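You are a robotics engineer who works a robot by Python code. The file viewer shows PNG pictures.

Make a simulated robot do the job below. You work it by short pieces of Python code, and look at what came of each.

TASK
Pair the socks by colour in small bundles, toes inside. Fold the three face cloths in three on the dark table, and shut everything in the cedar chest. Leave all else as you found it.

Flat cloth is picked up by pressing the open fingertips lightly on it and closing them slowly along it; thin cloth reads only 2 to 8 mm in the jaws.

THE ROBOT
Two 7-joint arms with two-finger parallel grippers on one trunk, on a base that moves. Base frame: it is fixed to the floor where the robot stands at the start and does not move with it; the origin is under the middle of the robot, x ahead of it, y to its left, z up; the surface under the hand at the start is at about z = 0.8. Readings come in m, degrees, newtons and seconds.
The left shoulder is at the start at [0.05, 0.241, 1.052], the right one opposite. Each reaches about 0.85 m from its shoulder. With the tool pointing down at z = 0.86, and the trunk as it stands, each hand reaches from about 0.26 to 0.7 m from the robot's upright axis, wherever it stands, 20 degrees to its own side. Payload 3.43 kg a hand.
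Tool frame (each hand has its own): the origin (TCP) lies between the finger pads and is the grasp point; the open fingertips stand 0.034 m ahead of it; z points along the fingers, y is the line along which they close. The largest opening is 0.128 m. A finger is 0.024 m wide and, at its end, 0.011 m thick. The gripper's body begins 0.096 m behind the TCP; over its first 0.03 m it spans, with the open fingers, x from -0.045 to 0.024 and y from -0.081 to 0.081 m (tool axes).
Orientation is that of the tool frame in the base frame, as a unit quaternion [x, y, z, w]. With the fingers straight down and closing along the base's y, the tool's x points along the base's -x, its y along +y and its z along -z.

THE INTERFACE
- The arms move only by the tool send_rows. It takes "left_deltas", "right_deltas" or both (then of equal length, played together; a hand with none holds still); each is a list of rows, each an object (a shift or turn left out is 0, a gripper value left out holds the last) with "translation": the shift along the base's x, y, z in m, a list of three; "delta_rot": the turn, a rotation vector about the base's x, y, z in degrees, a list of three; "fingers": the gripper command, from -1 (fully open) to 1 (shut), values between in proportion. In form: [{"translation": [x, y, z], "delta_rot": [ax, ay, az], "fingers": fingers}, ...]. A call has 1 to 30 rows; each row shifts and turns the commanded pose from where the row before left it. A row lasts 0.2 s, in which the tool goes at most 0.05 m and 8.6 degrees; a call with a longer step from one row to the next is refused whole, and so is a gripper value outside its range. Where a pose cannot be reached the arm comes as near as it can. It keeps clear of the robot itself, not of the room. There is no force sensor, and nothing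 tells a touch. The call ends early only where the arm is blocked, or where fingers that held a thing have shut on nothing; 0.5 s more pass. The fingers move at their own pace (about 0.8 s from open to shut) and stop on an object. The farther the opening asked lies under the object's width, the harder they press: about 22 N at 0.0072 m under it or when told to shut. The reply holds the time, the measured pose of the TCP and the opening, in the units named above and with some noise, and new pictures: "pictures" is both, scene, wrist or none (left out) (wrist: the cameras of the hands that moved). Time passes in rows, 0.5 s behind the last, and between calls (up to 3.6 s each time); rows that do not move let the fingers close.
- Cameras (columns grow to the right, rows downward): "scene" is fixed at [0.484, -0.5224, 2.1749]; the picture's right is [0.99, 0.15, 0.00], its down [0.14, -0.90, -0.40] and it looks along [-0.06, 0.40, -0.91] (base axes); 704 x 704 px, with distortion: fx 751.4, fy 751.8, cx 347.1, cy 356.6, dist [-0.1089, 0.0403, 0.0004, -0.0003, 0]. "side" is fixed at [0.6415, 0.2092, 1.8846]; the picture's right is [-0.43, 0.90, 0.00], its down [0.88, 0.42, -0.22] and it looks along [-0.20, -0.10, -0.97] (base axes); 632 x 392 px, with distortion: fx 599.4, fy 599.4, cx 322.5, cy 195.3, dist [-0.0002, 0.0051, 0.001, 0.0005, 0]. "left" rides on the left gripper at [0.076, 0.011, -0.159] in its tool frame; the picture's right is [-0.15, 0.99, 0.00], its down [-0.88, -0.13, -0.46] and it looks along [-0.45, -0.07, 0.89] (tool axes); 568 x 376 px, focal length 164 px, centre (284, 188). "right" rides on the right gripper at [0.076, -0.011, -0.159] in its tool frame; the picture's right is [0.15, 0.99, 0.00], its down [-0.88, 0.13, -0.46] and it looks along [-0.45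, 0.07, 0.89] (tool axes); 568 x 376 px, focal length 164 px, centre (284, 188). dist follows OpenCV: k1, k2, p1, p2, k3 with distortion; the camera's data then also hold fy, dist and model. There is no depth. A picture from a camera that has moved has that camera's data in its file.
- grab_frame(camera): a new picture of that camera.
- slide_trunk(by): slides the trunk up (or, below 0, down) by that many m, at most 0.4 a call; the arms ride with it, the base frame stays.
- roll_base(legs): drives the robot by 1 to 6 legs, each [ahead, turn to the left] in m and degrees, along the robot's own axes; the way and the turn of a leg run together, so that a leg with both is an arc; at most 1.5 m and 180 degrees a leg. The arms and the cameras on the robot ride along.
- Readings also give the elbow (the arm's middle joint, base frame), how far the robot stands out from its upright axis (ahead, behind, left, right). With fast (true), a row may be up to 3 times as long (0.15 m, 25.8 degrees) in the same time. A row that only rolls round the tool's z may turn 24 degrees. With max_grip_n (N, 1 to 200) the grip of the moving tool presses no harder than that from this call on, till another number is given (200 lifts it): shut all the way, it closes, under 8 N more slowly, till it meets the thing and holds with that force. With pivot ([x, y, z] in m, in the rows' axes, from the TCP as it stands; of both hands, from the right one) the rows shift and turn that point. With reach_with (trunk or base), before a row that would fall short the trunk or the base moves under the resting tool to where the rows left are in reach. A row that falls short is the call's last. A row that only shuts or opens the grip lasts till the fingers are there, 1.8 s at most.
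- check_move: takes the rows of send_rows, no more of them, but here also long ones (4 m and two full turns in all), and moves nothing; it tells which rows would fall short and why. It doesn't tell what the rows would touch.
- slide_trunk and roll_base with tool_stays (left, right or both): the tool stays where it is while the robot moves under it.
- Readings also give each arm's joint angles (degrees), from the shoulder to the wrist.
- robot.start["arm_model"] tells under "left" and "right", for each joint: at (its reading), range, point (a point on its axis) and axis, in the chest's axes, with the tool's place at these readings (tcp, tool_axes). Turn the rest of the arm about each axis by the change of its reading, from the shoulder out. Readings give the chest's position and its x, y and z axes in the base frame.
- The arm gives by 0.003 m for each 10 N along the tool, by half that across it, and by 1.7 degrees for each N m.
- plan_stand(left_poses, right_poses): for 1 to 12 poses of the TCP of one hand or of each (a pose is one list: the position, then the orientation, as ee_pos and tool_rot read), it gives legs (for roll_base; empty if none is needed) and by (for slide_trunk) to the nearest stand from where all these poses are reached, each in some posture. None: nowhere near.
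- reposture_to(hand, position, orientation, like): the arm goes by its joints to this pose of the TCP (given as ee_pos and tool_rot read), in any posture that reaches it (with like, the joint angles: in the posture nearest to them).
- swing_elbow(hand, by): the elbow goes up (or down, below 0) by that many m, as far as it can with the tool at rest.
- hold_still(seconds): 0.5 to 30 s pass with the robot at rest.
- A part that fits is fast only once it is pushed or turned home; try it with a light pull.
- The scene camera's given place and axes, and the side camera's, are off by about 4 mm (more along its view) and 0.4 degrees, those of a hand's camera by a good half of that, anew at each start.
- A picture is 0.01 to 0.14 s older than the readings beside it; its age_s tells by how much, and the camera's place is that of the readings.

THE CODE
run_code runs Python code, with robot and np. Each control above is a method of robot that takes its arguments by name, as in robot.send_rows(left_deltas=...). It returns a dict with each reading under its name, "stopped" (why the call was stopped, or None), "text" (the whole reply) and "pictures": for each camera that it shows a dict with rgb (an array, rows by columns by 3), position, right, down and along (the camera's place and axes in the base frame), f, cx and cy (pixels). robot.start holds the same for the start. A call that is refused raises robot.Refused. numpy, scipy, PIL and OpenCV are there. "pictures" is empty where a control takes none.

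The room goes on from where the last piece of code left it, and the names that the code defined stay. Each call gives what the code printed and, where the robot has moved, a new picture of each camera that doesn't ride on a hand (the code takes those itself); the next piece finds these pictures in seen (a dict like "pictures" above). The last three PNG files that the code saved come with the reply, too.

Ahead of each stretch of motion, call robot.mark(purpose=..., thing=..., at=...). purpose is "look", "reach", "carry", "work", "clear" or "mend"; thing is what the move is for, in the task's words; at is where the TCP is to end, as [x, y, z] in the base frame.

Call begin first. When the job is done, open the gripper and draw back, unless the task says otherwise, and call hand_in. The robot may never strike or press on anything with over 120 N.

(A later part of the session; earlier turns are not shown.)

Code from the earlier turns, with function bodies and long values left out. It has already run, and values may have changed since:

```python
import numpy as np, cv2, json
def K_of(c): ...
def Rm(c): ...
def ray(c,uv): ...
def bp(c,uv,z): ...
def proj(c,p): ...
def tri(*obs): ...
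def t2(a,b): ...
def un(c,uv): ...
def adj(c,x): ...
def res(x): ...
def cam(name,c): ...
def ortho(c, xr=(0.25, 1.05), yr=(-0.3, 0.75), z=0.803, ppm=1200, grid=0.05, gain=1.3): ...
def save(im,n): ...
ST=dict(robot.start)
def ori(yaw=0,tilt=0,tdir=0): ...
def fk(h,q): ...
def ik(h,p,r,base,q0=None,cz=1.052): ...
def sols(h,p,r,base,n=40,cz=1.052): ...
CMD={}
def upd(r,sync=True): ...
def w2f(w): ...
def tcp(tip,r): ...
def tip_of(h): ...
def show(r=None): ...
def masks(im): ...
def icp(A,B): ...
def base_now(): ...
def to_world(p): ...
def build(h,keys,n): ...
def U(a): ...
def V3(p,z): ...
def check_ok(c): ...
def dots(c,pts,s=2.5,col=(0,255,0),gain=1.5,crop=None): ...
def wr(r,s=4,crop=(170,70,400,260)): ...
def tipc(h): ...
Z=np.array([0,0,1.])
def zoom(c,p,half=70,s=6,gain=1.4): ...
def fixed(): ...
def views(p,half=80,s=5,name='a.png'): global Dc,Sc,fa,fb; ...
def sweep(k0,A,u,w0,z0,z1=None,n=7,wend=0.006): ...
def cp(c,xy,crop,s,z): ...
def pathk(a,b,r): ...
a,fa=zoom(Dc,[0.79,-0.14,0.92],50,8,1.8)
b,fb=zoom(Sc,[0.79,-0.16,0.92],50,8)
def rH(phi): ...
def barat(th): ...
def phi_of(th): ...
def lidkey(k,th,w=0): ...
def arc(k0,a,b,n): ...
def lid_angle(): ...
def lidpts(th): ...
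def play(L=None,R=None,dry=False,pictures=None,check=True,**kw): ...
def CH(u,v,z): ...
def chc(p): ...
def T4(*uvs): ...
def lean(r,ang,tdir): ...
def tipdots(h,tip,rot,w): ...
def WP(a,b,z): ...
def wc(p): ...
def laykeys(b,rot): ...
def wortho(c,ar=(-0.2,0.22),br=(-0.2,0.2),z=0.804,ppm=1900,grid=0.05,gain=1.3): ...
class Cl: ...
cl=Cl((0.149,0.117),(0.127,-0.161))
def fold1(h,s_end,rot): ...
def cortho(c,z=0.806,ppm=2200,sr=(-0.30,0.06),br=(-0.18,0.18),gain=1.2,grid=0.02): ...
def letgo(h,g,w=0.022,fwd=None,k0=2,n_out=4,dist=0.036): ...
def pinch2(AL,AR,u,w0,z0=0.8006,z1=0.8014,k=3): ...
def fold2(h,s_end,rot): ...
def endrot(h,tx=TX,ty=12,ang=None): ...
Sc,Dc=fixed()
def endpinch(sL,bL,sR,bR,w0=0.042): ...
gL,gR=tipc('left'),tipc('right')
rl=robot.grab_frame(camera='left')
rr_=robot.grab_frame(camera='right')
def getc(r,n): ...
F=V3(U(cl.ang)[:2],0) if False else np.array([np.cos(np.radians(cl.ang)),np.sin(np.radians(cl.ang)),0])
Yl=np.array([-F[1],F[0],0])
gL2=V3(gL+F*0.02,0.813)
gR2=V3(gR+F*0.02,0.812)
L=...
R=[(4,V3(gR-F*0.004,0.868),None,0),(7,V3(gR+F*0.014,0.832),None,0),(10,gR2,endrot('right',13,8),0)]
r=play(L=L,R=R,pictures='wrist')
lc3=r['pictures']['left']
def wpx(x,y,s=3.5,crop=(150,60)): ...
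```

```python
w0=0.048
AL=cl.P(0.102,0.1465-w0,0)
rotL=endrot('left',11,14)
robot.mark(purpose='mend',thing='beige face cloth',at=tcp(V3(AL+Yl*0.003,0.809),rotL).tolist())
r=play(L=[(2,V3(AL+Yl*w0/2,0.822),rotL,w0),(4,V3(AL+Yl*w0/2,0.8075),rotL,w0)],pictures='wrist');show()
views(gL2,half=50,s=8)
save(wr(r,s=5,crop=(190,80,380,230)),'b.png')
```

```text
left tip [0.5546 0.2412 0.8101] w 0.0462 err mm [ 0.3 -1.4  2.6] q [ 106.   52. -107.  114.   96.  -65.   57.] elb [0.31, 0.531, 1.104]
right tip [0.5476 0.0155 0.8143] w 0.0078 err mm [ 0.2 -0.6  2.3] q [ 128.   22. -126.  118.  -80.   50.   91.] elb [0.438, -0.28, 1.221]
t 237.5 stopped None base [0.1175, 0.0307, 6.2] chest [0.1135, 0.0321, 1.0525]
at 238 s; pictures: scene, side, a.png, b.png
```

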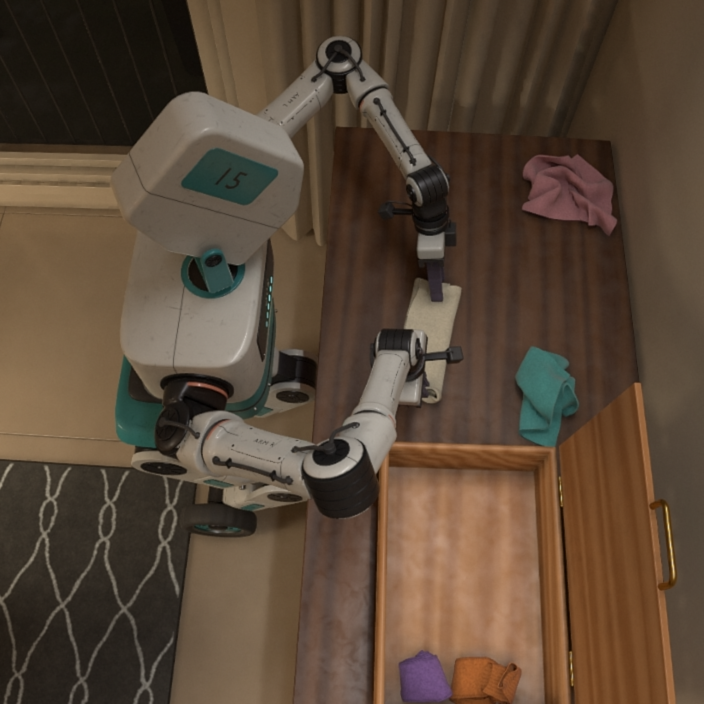

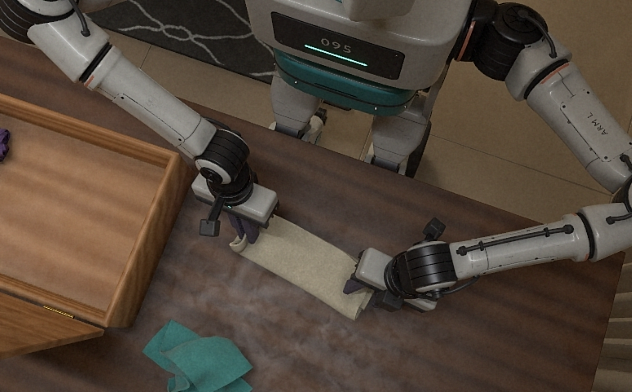

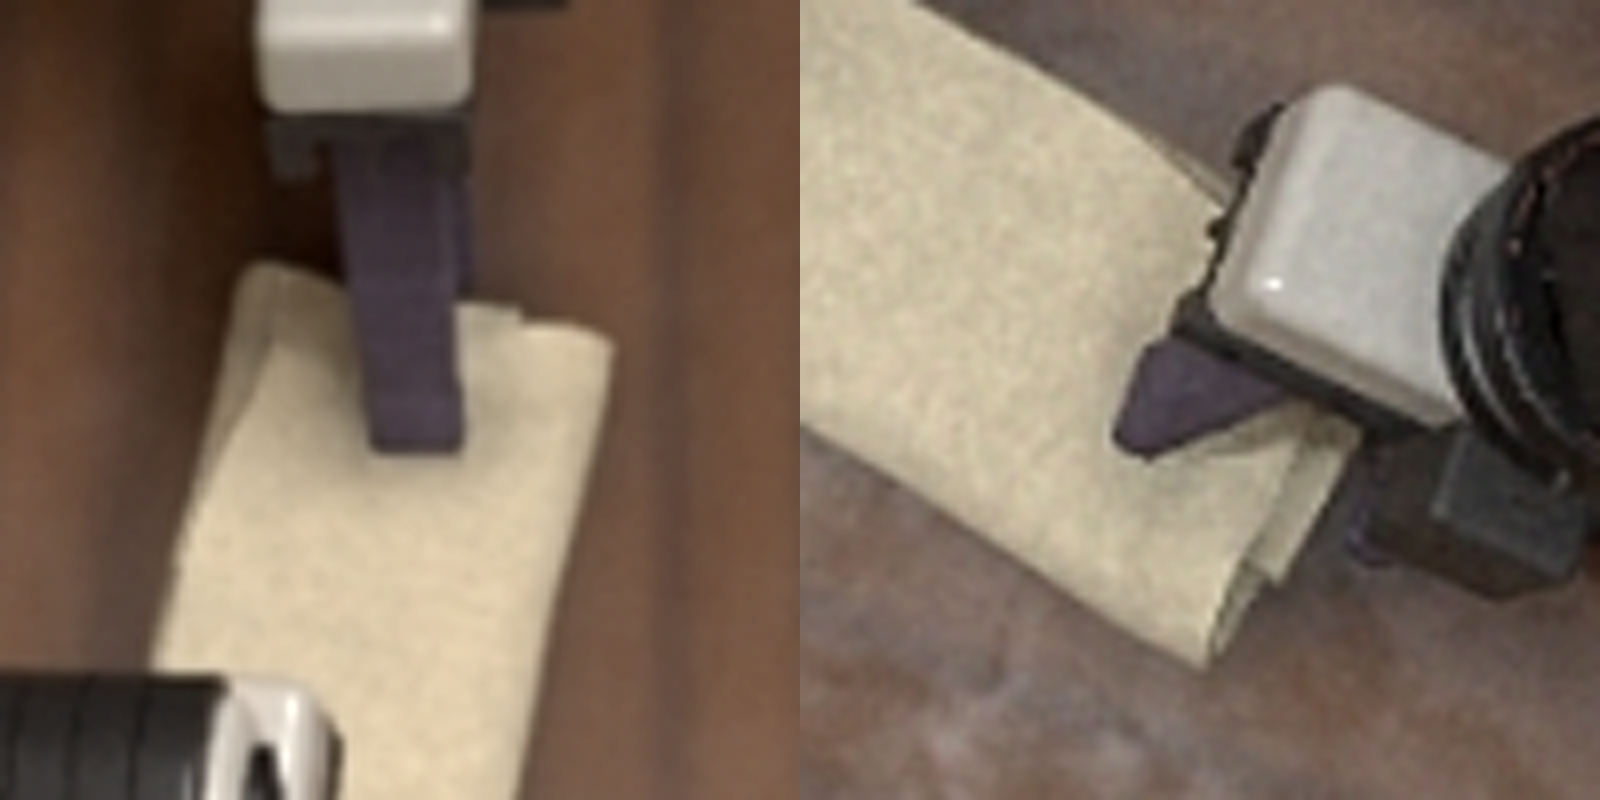

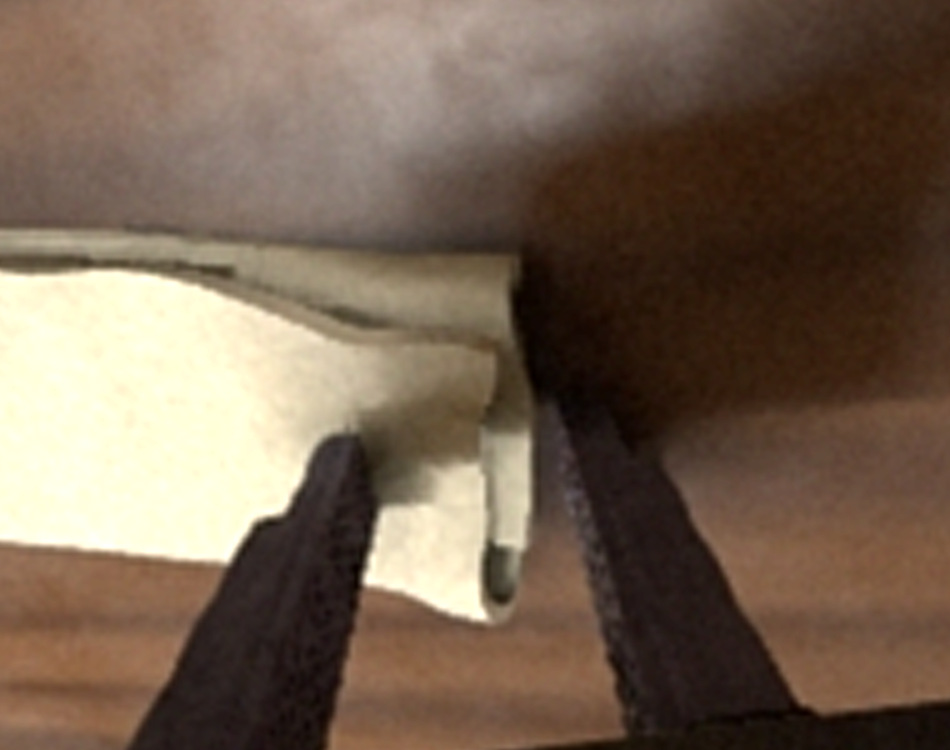

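```python
r=play(L=sweep(0,AL,Yl,w0,0.807,0.809,n=6,wend=0.007),pictures='wrist');show()
views(gL2,half=50,s=8)
save(wr(r,s=5,crop=(190,80,380,230)),'b.png')
```

```text
left tip [0.5547 0.2201 0.8108] w 0.0102 err mm [-0.4 -1.7  1.7] q [ 106.   50. -106.  115.   95.  -64.   60.] elb [0.322, 0.5221, 1.105]
right tip [0.5476 0.0155 0.8141] w 0.0078 err mm [ 0.3 -0.6  2.1] q [ 128.   22. -126.  118.  -80.   50.   91.] elb [0.438, -0.28, 1.221]
t 244.5 stopped None base [0.1175, 0.0307, 6.2] chest [0.1138, 0.0321, 1.0524]
at 245 s; pictures: scene, side, a.png, b.png
```

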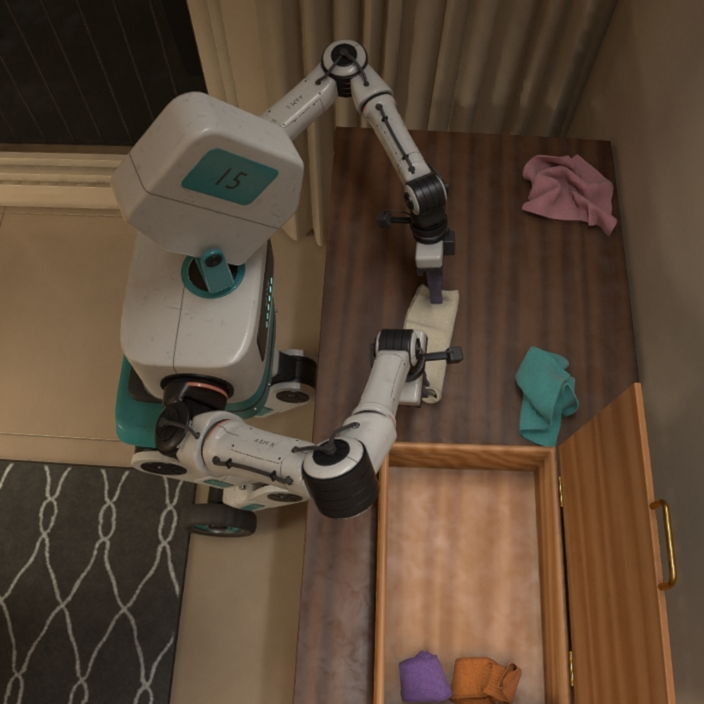

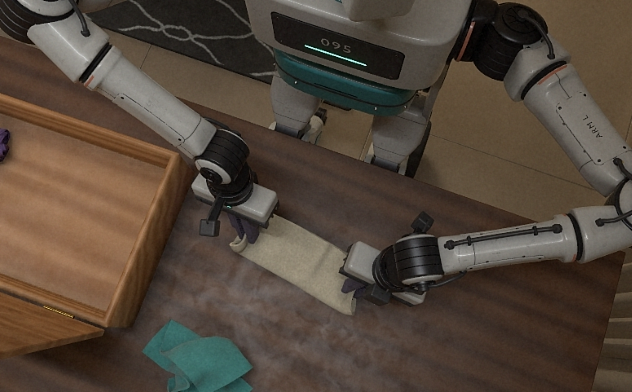

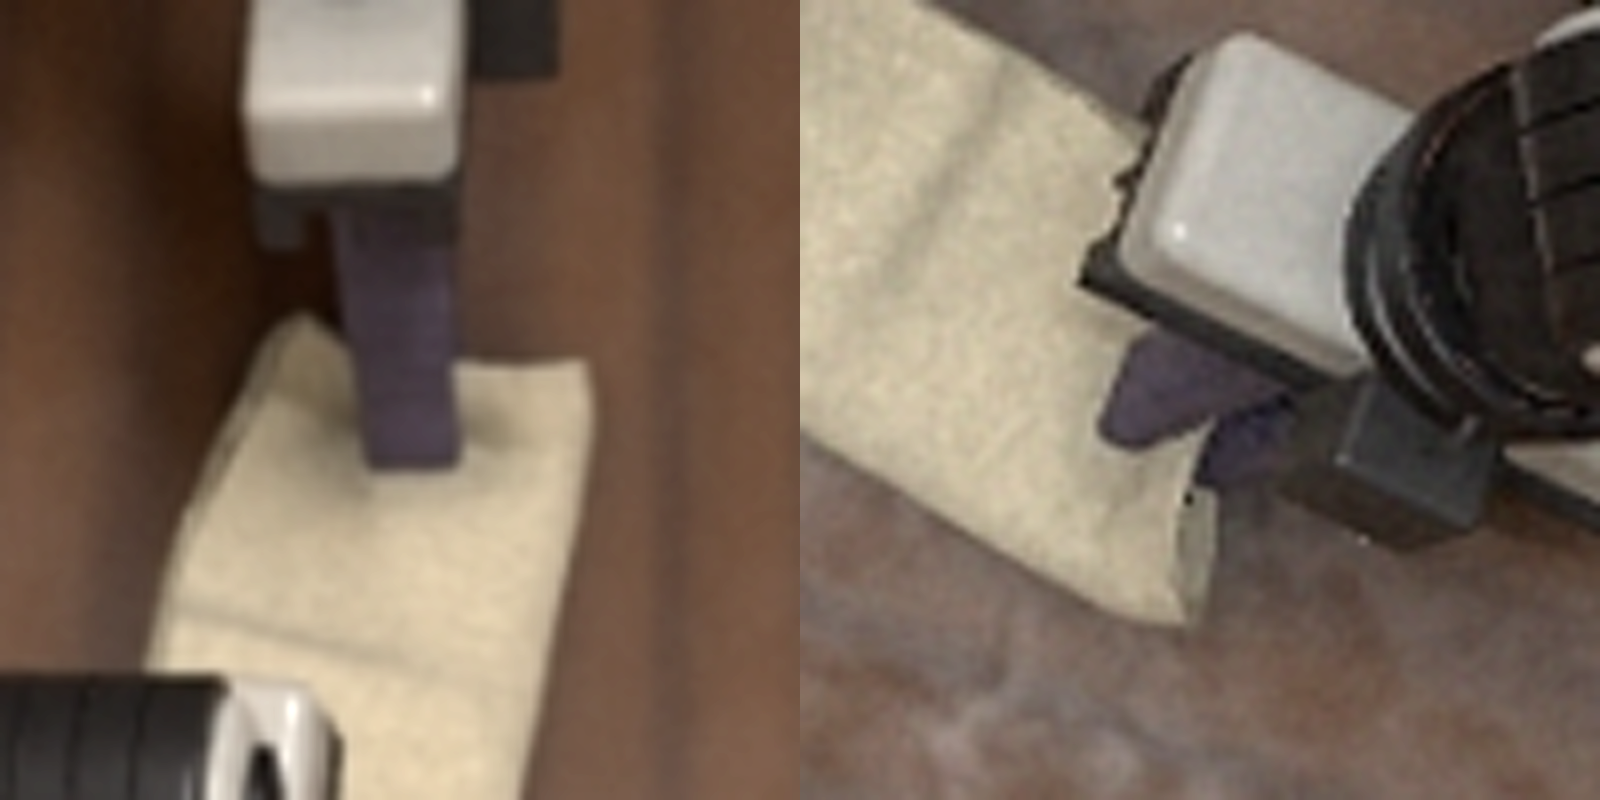

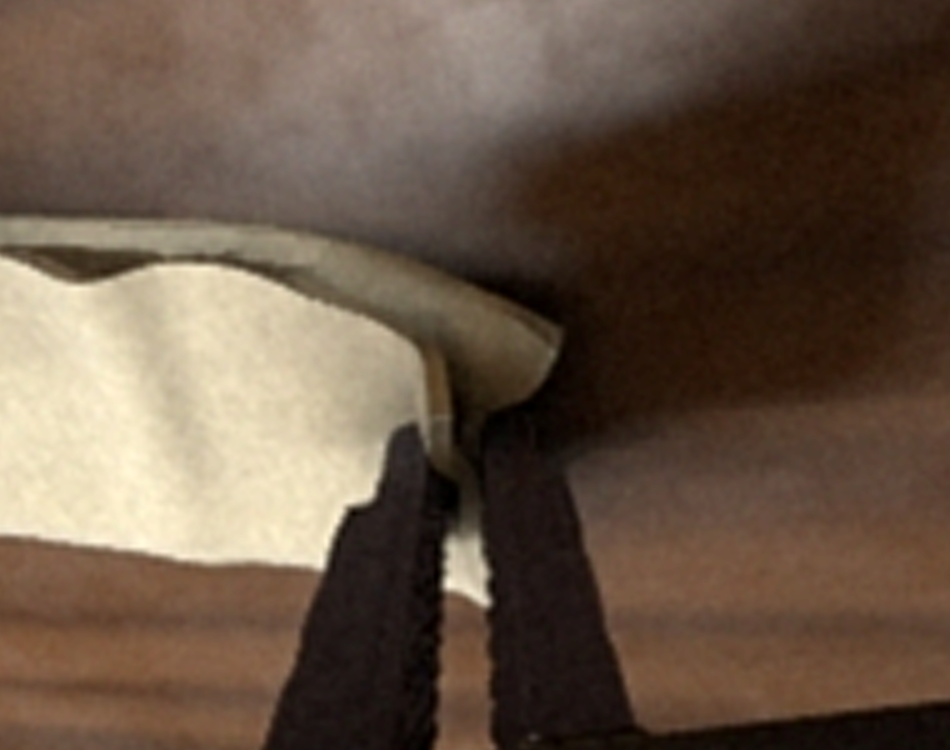

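```python
gL3=tipc('left').copy();gR3=tipc('right').copy();print(np.linalg.norm(gL3-gR3))
pL=V3(gL3+Yl*0.002,0.99);pR=V3(gR3-Yl*0.002,0.99)
robot.mark(purpose='carry',thing='beige face cloth',at=tcp(CH(0.18,0.061,0.825),endrot('left',14,0,6.5)).tolist())
r=play(L=[(2,V3(gL3,0.828),None,0),(5,V3(pL,0.92),None,0),(8,pL,endrot('left',13,3),0)],R=[(2,V3(gR3,0.829),None,0),(5,V3(pR,0.92),None,0),(8,pR,endrot('right',13,3),0)],pictures='wrist');show()
views((pL+pR)/2,half=110,s=4)
save(wr(r,s=2.6,crop=(60,60,410,260)),'b.png')
```

```text
0.20593263461627448
left tip [0.5548 0.2222 0.9905] w 0.0075 err mm [-0.  -1.6  0.5] q [126.  39. -98. 103. 111. -89.  59.] elb [0.325, 0.477, 1.2]
right tip [0.5476 0.0129 0.9905] w 0.0075 err mm [ 0.3 -1.3  0.5] q [ 141.   23. -113.  103.  -56.   76.   74.] elb [0.388, -0.286, 1.276]
t 247.1 stopped None base [0.1175, 0.0307, 6.2] chest [0.1141, 0.0323, 1.0523]
at 247 s; pictures: scene, side, a.png, b.png
```

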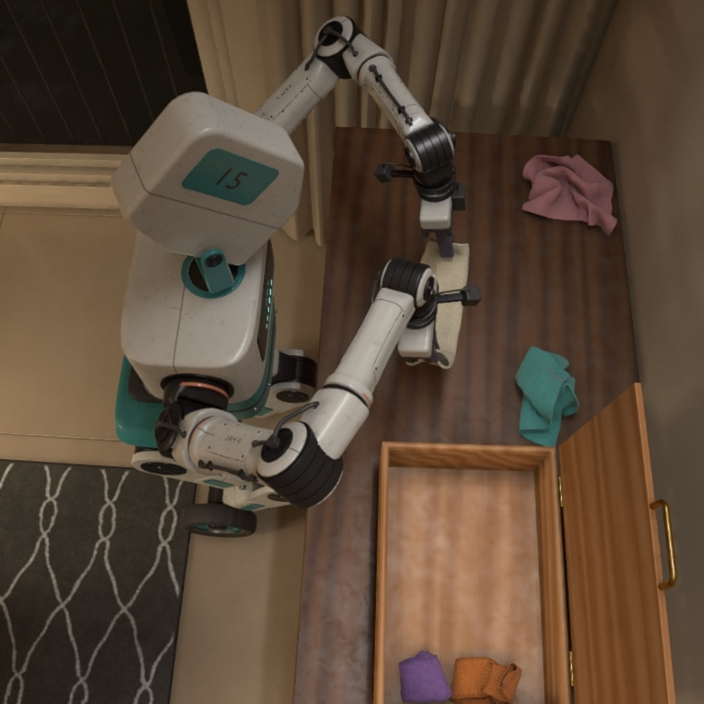

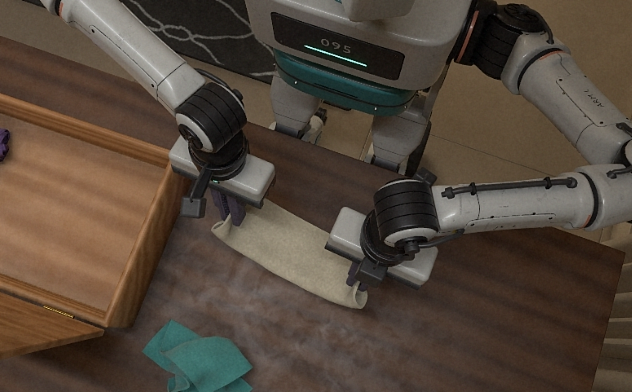

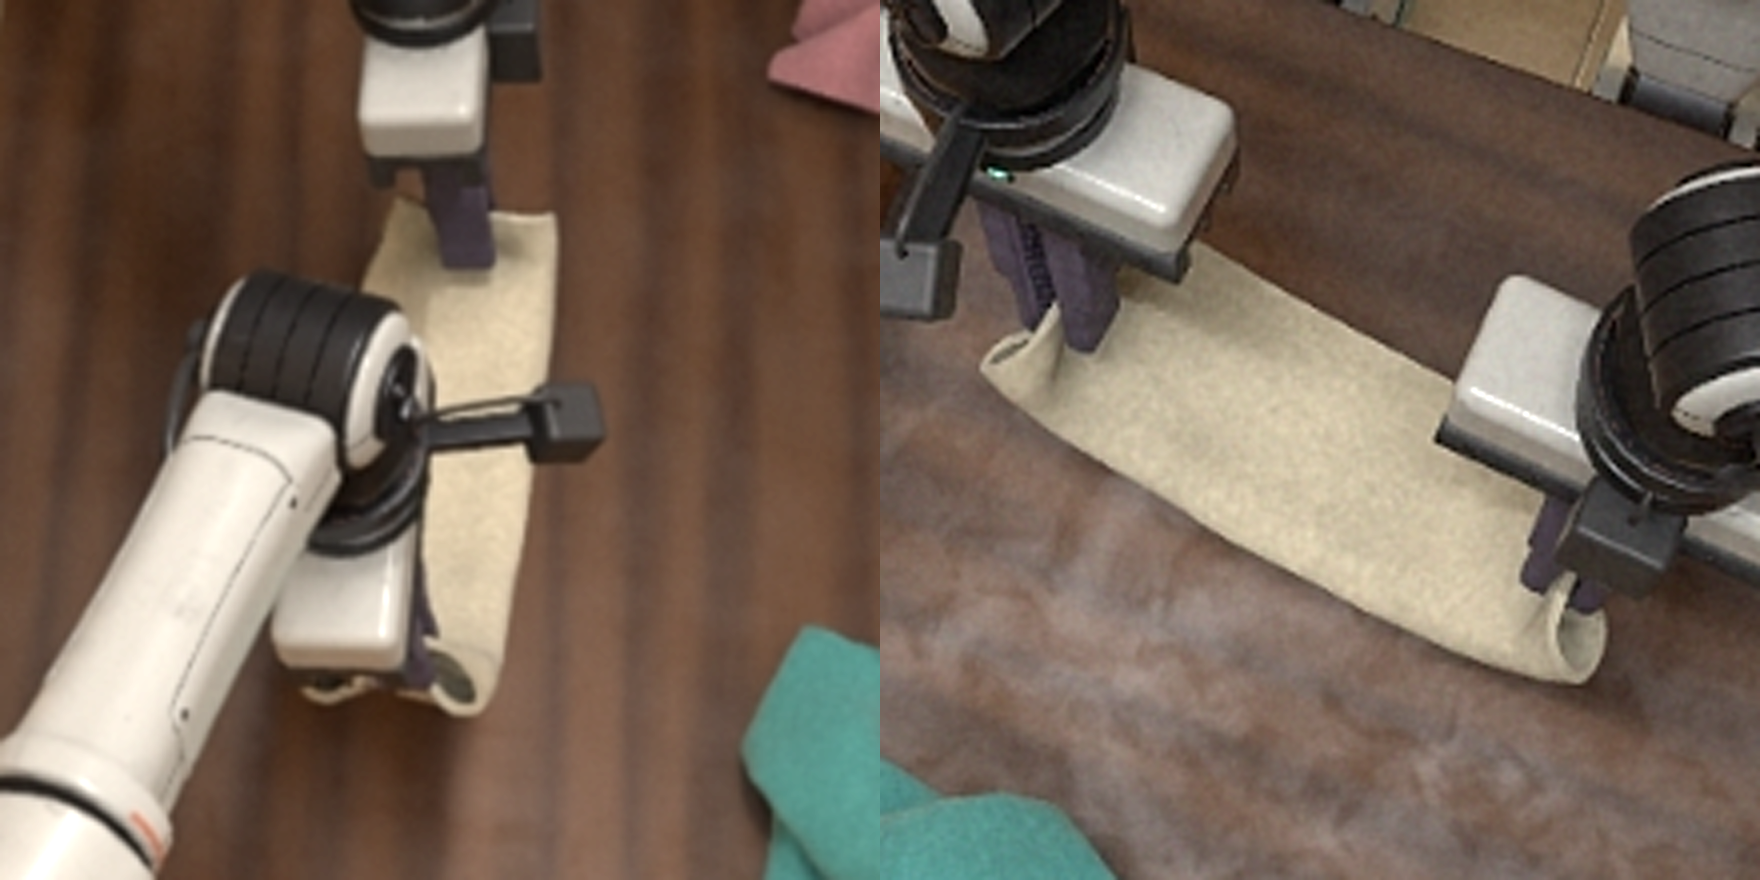

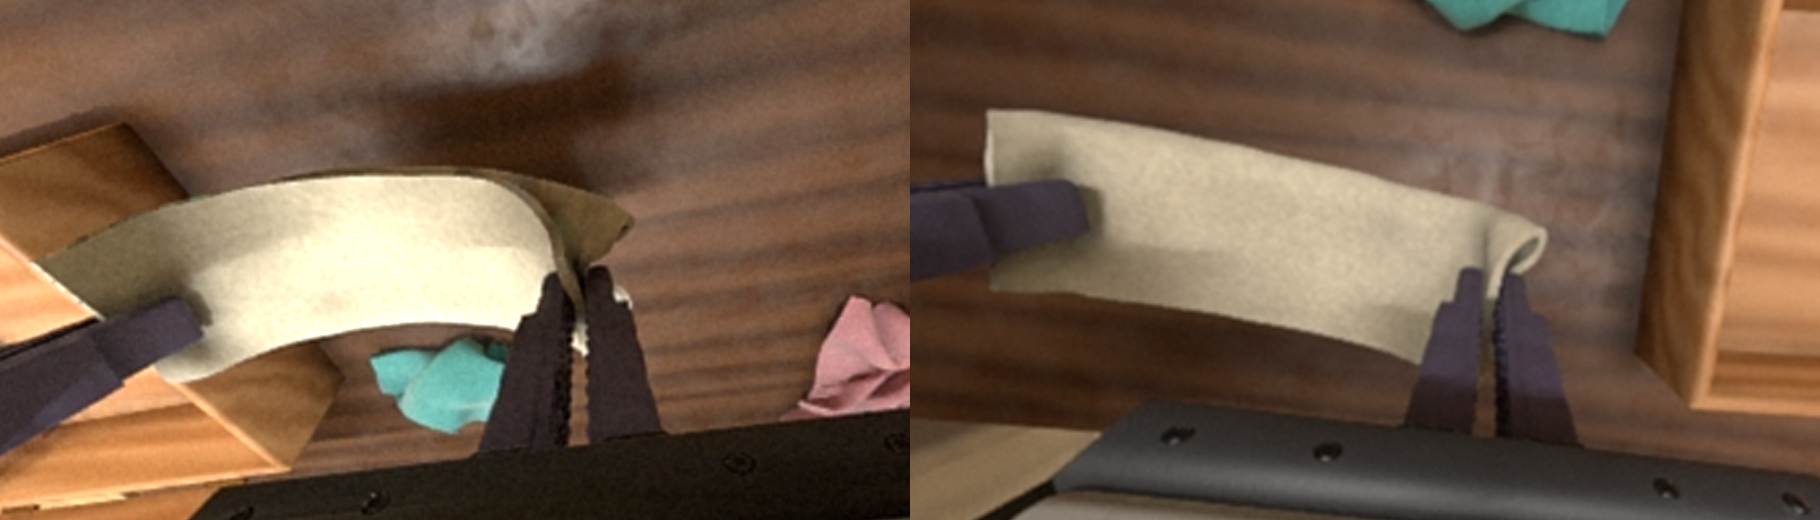

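```python
def q_of(h): return np.array(ST[h+'_joints'] if h+'_joints' in ST else [v for k,v in ST.items() if k.startswith(h) and 'joint' in k][0],float)
print([k for k in ST])
for hd in(-16,-20,-24,-28):
  for u in(0.18,0.20):
    out=[]
    for h,v in(('left',0.069),('right',0.277)):
        for z in(0.99,0.825):
            ro=endrot(h,15,0,6.5)
            q,e,er,pts=ik(h,tcp(CH(u,v,z),ro),ro,(0.1175,0.0307,hd),q0=q_of(h))
            out.append((h[0],z,round(e,1),round(er,1),q.round().astype(int).tolist()))
    print(hd,u);[print('   ',o) for o in out]
print(ST['text'][-900:])
```

```text
['stopped', 'text', 'time_s', 'left_ee_pos', 'left_tool_rot', 'left_width', 'left_joint angles', 'left_elbow', 'right_ee_pos', 'right_tool_rot', 'right_width', 'right_joint angles', 'right_elbow', 'trunk travel left (down, up)', 'robot x, y, heading', 'stands out', 'chest position', 'chest axes', 'pictures', 'arm_model', "left joints allow a turn about the tool's z of", "right joints allow a turn about the tool's z of"]
-16 0.18
    ('l', 0.99, np.float64(0.1), np.float64(0.0), [113, -21, -91, 22, 93, -100, 64])
    ('l', 0.825, np.float64(0.0), np.float64(0.0), [103, -12, -110, 48, 100, -80, 80])
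    ('r', 0.99, np.float64(0.0), np.float64(0.0), [117, 20, -114, 37, -61, 87, -7])
    ('r', 0.825, np.float64(0.0), np.float64(0.0), [106, 28, -119, 56, -66, 66, 0])
-16 0.2
    ('l', 0.99, np.float64(3.8), np.float64(1.3), [112, -21, -90, 19, 91, -99, 61])
    ('l', 0.825, np.float64(0.0), np.float64(0.0), [102, -13, -110, 41, 100, -80, 76])
    ('r', 0.99, np.float64(0.0), np.float64(0.0), [113, 11, -114, 20, -60, 90, -15])
    ('r', 0.825, np.float64(0.0), np.float64(0.0), [104, 23, -118, 47, -65, 68, -3])
-20 0.18
    ('l', 0.99, np.float64(0.0), np.float64(0.0), [118, -11, -104, 37, 107, -96, 72])
    ('l', 0.825, np.float64(0.0), np.float64(0.0), [105, -5, -110, 56, 99, -80, 85])
    ('r', 0.99, np.float64(0.0), np.float64(0.0), [113, 9, -113, 22, -60, 90, -14])
    ('r', 0.825, np.float64(0.0), np.float64(0.0), [104, 20, -117, 48, -65, 68, -3])
-20 0.2
    ('l', 0.99, np.float64(0.0), np.float64(0.0), [116, -14, -105, 28, 106, -97, 66])
    ('l', 0.825, np.float64(0.0), np.float64(0.0), [103, -6, -110, 50, 99, -80, 81])
    ('r', 0.99, np.float64(5.2), np.float64(1.8), [110, 1, -117, 8, -57, 91, -20])
    ('r', 0.825, np.float64(0.0), np.float64(0.0), [101, 14, -116, 36, -63, 71, -8])
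-24 0.18
    ('l', 0.99, np.float64(0.0), np.float64(0.0), [119, -3, -105, 47, 107, -95, 77])
    ('l', 0.825, np.float64(0.0), np.float64(0.0), [106, 2, -111, 63, 98, -79, 89])
    ('r', 0.99, np.float64(4.7), np.float64(1.6), [110, -2, -118, 8, -54, 91, -21])
    ('r', 0.825, np.float64(0.0), np.float64(0.0), [101, 11, -115, 37, -63, 70, -8])
-24 0.2
    ('l', 0.99, np.float64(0.0), np.float64(0.0), [117, -5, -105, 40, 106, -96, 72])
    ('l', 0.825, np.float64(0.0), np.float64(0.0), [105, 1, -111, 58, 99, -80, 85])
    ('r', 0.99, np.float64(11.9), np.float64(4.0), [110, -3, -117, 8, -55, 88, -20])
    ('r', 0.825, np.float64(0.0), np.float64(0.0), [97, 1, -114, 17, -61, 75, -17])
-28 0.18
    ('l', 0.99, np.float64(0.0), np.float64(0.0), [120, 4, -106, 55, 107, -95, 81])
    ('l', 0.825, np.float64(0.0), np.float64(0.0), [107, 8, -111, 69, 98, -80, 93])
    ('r', 0.99, np.float64(11.5), np.float64(3.9), [110, -6, -118, 8, -53, 88, -21])
    ('r', 0.825, np.float64(0.0), np.float64(0.0), [97, -1, -114, 19, -61, 75, -17])
-28 0.2
    ('l', 0.99, np.float64(0.0), np.float64(0.0), [119, 3, -106, 50, 106, -95, 77])
    ('l', 0.825, np.float64(0.0), np.float64(0.0), [106, 8, -112, 65, 98, -79, 89])
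    ('r', 0.99, np.float64(18.8), np.float64(6.3), [110, -7, -116, 8, -54, 85, -20])
    ('r', 0.825, np.float64(6.4), np.float64(2.1), [95, -7, -115, 8, -59, 75, -21])
time_s: 247.1
left_ee_pos: [0.5472, 0.2238, 1.0236]
left_tool_rot: [-0.014, 0.993, -0.025, 0.112]
left_width: 0.0075
left_joint angles: [126.2, 38.9, -98.0, 103.0, 111.1, -89.2, 59.4]
left_elbow: [0.325, 0.477, 1.2]
right_ee_pos: [0.54, 0.0109, 1.0236]
right_tool_rot: [0.993, 0.009, 0.113, -0.028]
right_width: 0.0075
right_joint angles: [141.3, 23.0, -112.6, 103.0, -56.2, 76.2, 74.4]
right_elbow: [0.388, -0.286, 1.276]
left joints allow a turn about the tool's z of: [230.0, -130.0]
right joints allow a turn about the tool's z of: [120.0, -250.0]
trunk travel left (down, up): [-0.224, 0.177]
robot x, y, heading: [0.1175, 0.0307, 6.2]
stands out: [0.48, 0.28, 0.48, 0.41]
chest position: [0.1141, 0.0323, 1.0523]
chest axes: [[0.9946, 0.1041, -0.0001], [-0.1041, 0.9946, 0.0], [0.0001, 0.0, 1.0]]
at 247 s; pictures: none, as the robot has not moved
```

```python
Sc,Dc=fixed()
ax=np.array([0.1175,0.0307])
def circ(R,z): return [np.r_[ax+R*np.array([np.cos(a),np.sin(a)]),z] for a in np.radians(np.arange(-90,91,3))]
a=dots(Dc,circ(0.205,0.80)+circ(0.205,0.76),s=3.2,crop=(200,0,520,230))
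b=dots(Sc,circ(0.205,0.80),s=3.2,crop=(100,220,380,450))
save(np.hstack([a,b]),'a.png')
```

```text
at 247 s; pictures: a.png
```

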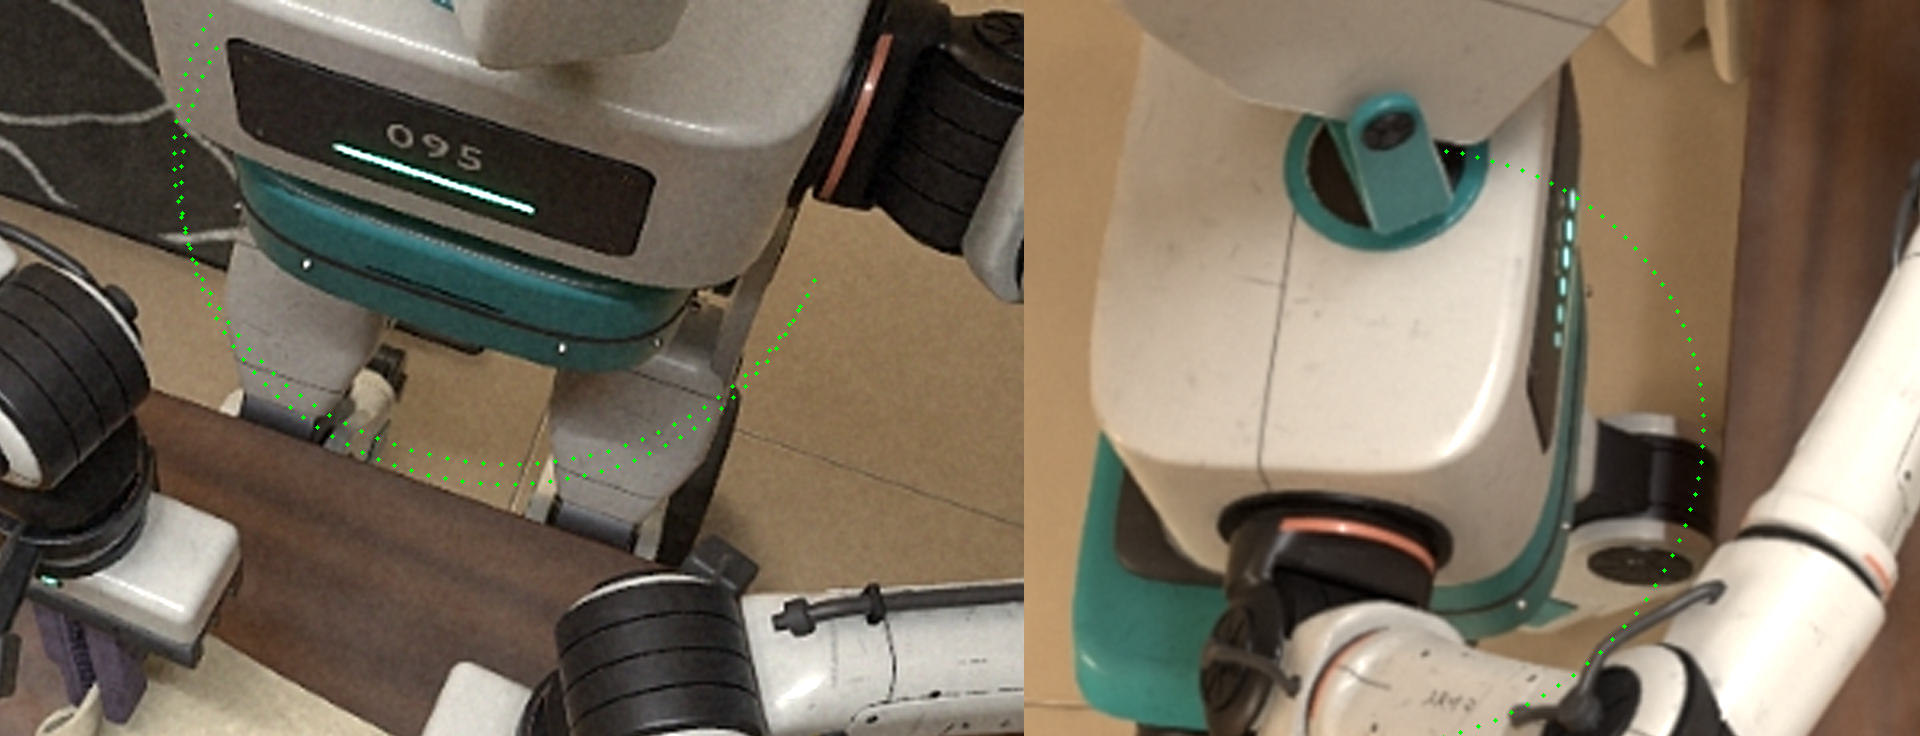

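```python
robot.mark(purpose='carry',thing='beige face cloth',at=tcp(CH(0.182,0.069,0.825),endrot('left',14,0,6.5)).tolist())
r=upd(robot.roll_base(legs=[[0,-27]]));show()
def overchest(u,z,tx,vL=0.069,d=0.208,n=8):
    """both hands to a common pose, the strip turning about its middle so that the span stays"""
    a,b=tipc('left'),tipc('right');m0=(a+b)/2;d0=np.linalg.norm((a-b)[:2]);a0=np.degrees(np.arctan2(*(a-b)[[1,0]]))
    m1=CH(u,vL+d/2,z);a1=6.5+90
    L=[];R=[]
    for i in range(1,n+1):
        t=i/n;t=0.6*t+0.4*(3*t*t-2*t**3);m=m0+(m1-m0)*t;an=np.radians(a0+(a1-a0)*t);e=np.array([np.cos(an),np.sin(an),0])*(d0+(d-d0)*t)/2
        L.append((i,m+e,endrot('left',tx,0,6.5) if i==n else None,0));R.append((i,m-e,endrot('right',tx,2,6.5) if i==n else None,0))
    return L,R
L,R=overchest(0.165,0.985,14,n=7)
play(L=L,R=R,dry=True)
```

```text
left tip [0.5936 0.0038 0.99  ] w 0.0075 err mm [0. 0. 0.] q [126.  39. -98. 103. 111. -89.  60.] elb [0.503, 0.334, 1.2]
right tip [ 0.4927 -0.1802  0.99  ] w 0.0068 err mm [0. 0. 0.] q [ 141.   23. -113.  103.  -56.   76.   74.] elb [0.215, -0.375, 1.275]
t 249.1 stopped None base [0.1131, 0.0333, -20.4] chest [0.1142, 0.0325, 1.0523]
8 rows: every row is in reach
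at 249 s; pictures: scene, side
```

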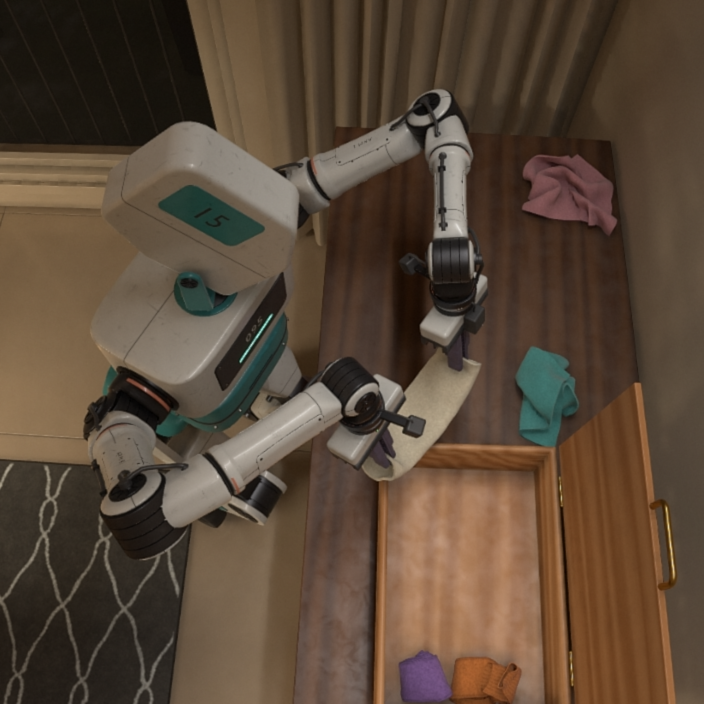

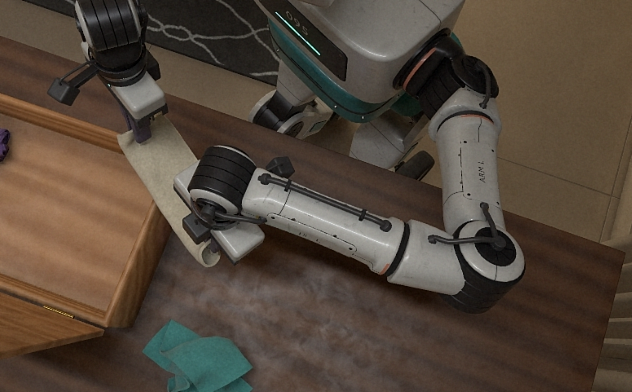

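```python
L,R=overchest(0.165,0.982,14,n=9)
def down(v,u0,u1,z1,k): return [(k+2,CH(u0+0.008,v,0.93),None,0),(k+5,CH(u1-0.002,v,0.853),None,0),(k+8,CH(u1,v,z1),None,0)]
L+=down(0.069,0.165,0.182,0.826,9);R+=down(0.277,0.165,0.182,0.826,9)
r=play(L=L,R=R,pictures='wrist');show()
views(CH(0.18,0.17,0.82),half=110,s=4)
save(wr(r,s=2.6,crop=(60,60,410,260)),'b.png')
```

```text
left tip [ 0.6724 -0.1818  0.8262] w 0.0075 err mm [-0.4 -0.2  0.2] q [ 105.   -4. -111.   54.  101.  -80.   84.] elb [0.511, 0.094, 1.123]
right tip [ 0.6955 -0.3883  0.826 ] w 0.0071 err mm [-0.6 -0.   0. ] q [ 100.   15. -111.   37.  -66.   74.   -8.] elb [0.333, -0.378, 1.096]
t 252.9 stopped None base [0.1131, 0.0332, -20.4] chest [0.1139, 0.0324, 1.0514]
at 253 s; pictures: scene, side, a.png, b.png
```

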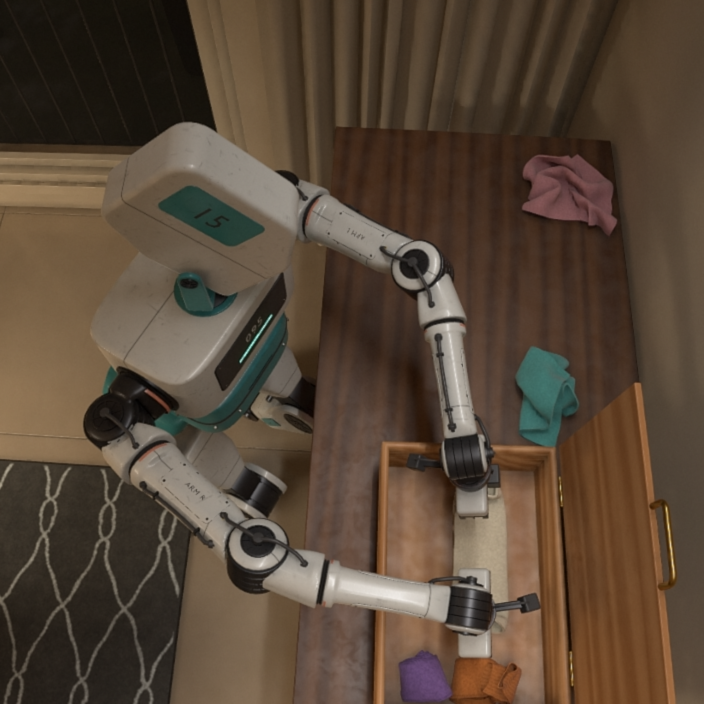

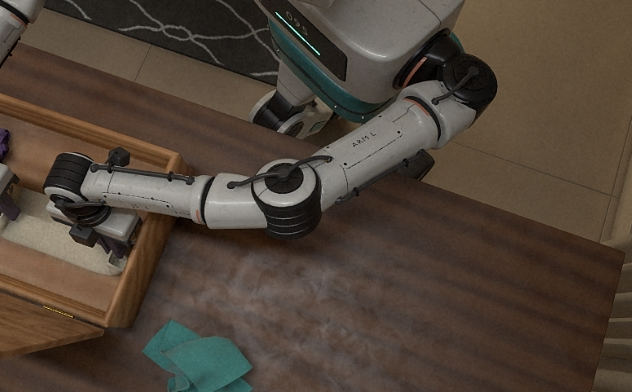

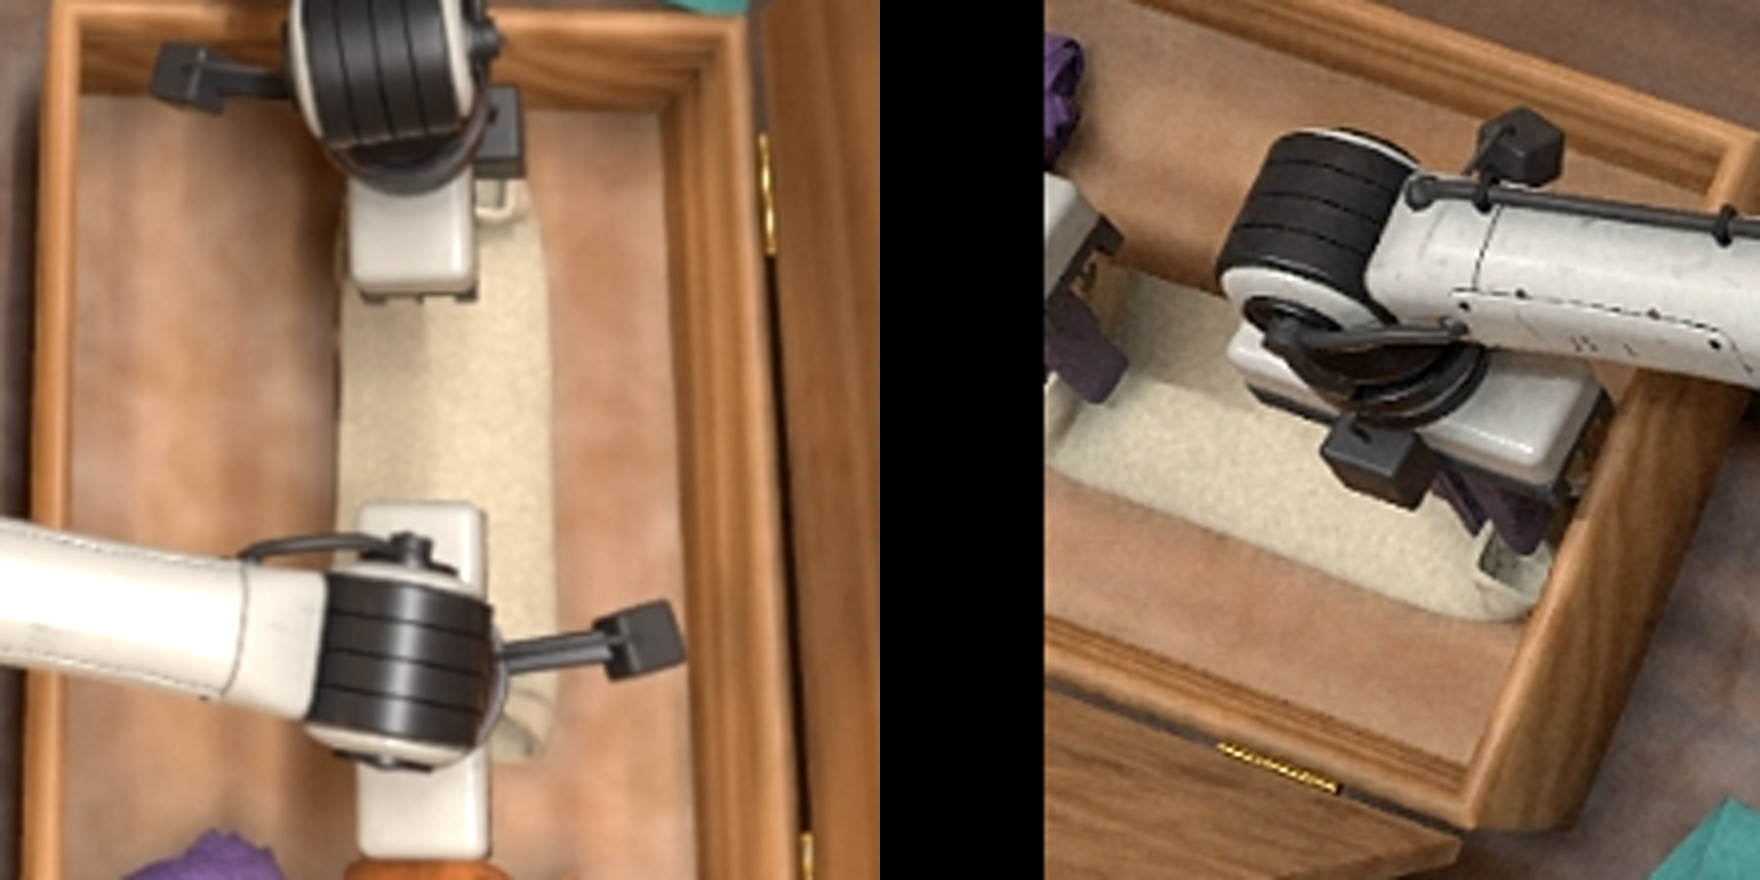

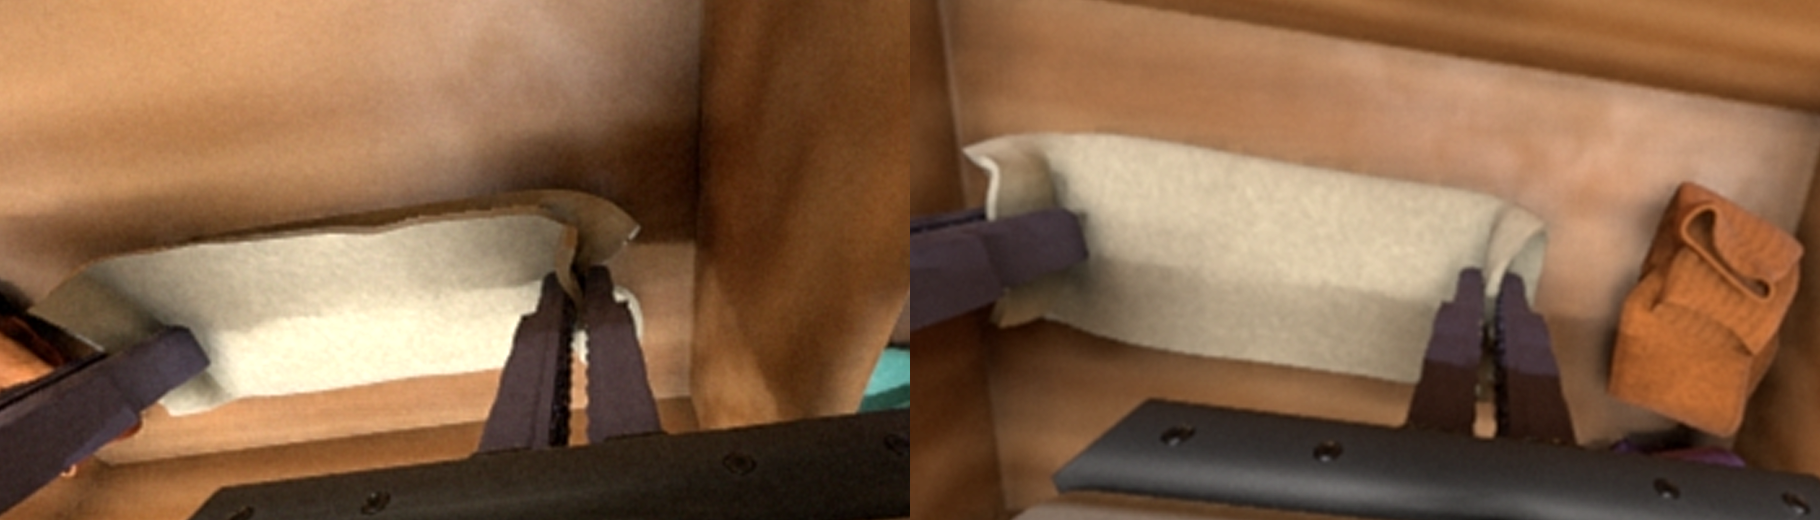

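```python
def release_chest(u,z,vL=0.069,vR=0.277,ztop=0.965):
    L=[(1,CH(u,vL-0.002,z-0.001),None,0.016),(3,CH(u,vL-0.008,z),None,0.026),(5,CH(u-0.003,vL-0.012,z+0.018),None,0.027),(7,CH(u-0.012,vL-0.012,z+0.06),None,0.027),(10,CH(u-0.035,vL-0.010,ztop),None,0.03)]
    R=[(1,CH(u,vR+0.002,z-0.001),None,0.016),(3,CH(u,vR+0.012,z),None,0.034),(5,CH(u-0.003,vR+0.02,z+0.018),None,0.036),(7,CH(u-0.012,vR+0.02,z+0.06),None,0.036),(10,CH(u-0.035,vR+0.016,ztop),None,0.036)]
    return L,R
L,R=release_chest(0.182,0.826)
robot.mark(purpose='clear',thing='beige face cloth',at=tcp(L[-1][1],CMD['left'][1]).tolist())
r=play(L=L,R=R,pictures='wrist');show()
PH3=r['pictures']
views(CH(0.18,0.17,0.82),half=110,s=4)
save(np.vstack([dots(PH3['left'],None,s=2.4,crop=(0,0,568,270)),dots(PH3['right'],None,s=2.4,crop=(0,0,568,270))]),'b.png')
```

```text
left tip [ 0.6361 -0.1759  0.9654] w 0.0286 err mm [-0.7 -0.4  0.4] q [ 119.   -4. -105.   54.  109.  -92.   82.] elb [0.486, 0.103, 1.196]
right tip [ 0.6626 -0.4076  0.9648] w 0.0347 err mm [-0.6  0.5 -0.2] q [ 114.   18. -111.   36.  -61.   87.  -10.] elb [0.308, -0.382, 1.166]
t 255.5 stopped None base [0.1131, 0.0332, -20.4] chest [0.1141, 0.0323, 1.0523]
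at 255 s; pictures: scene, side, a.png, b.png
```

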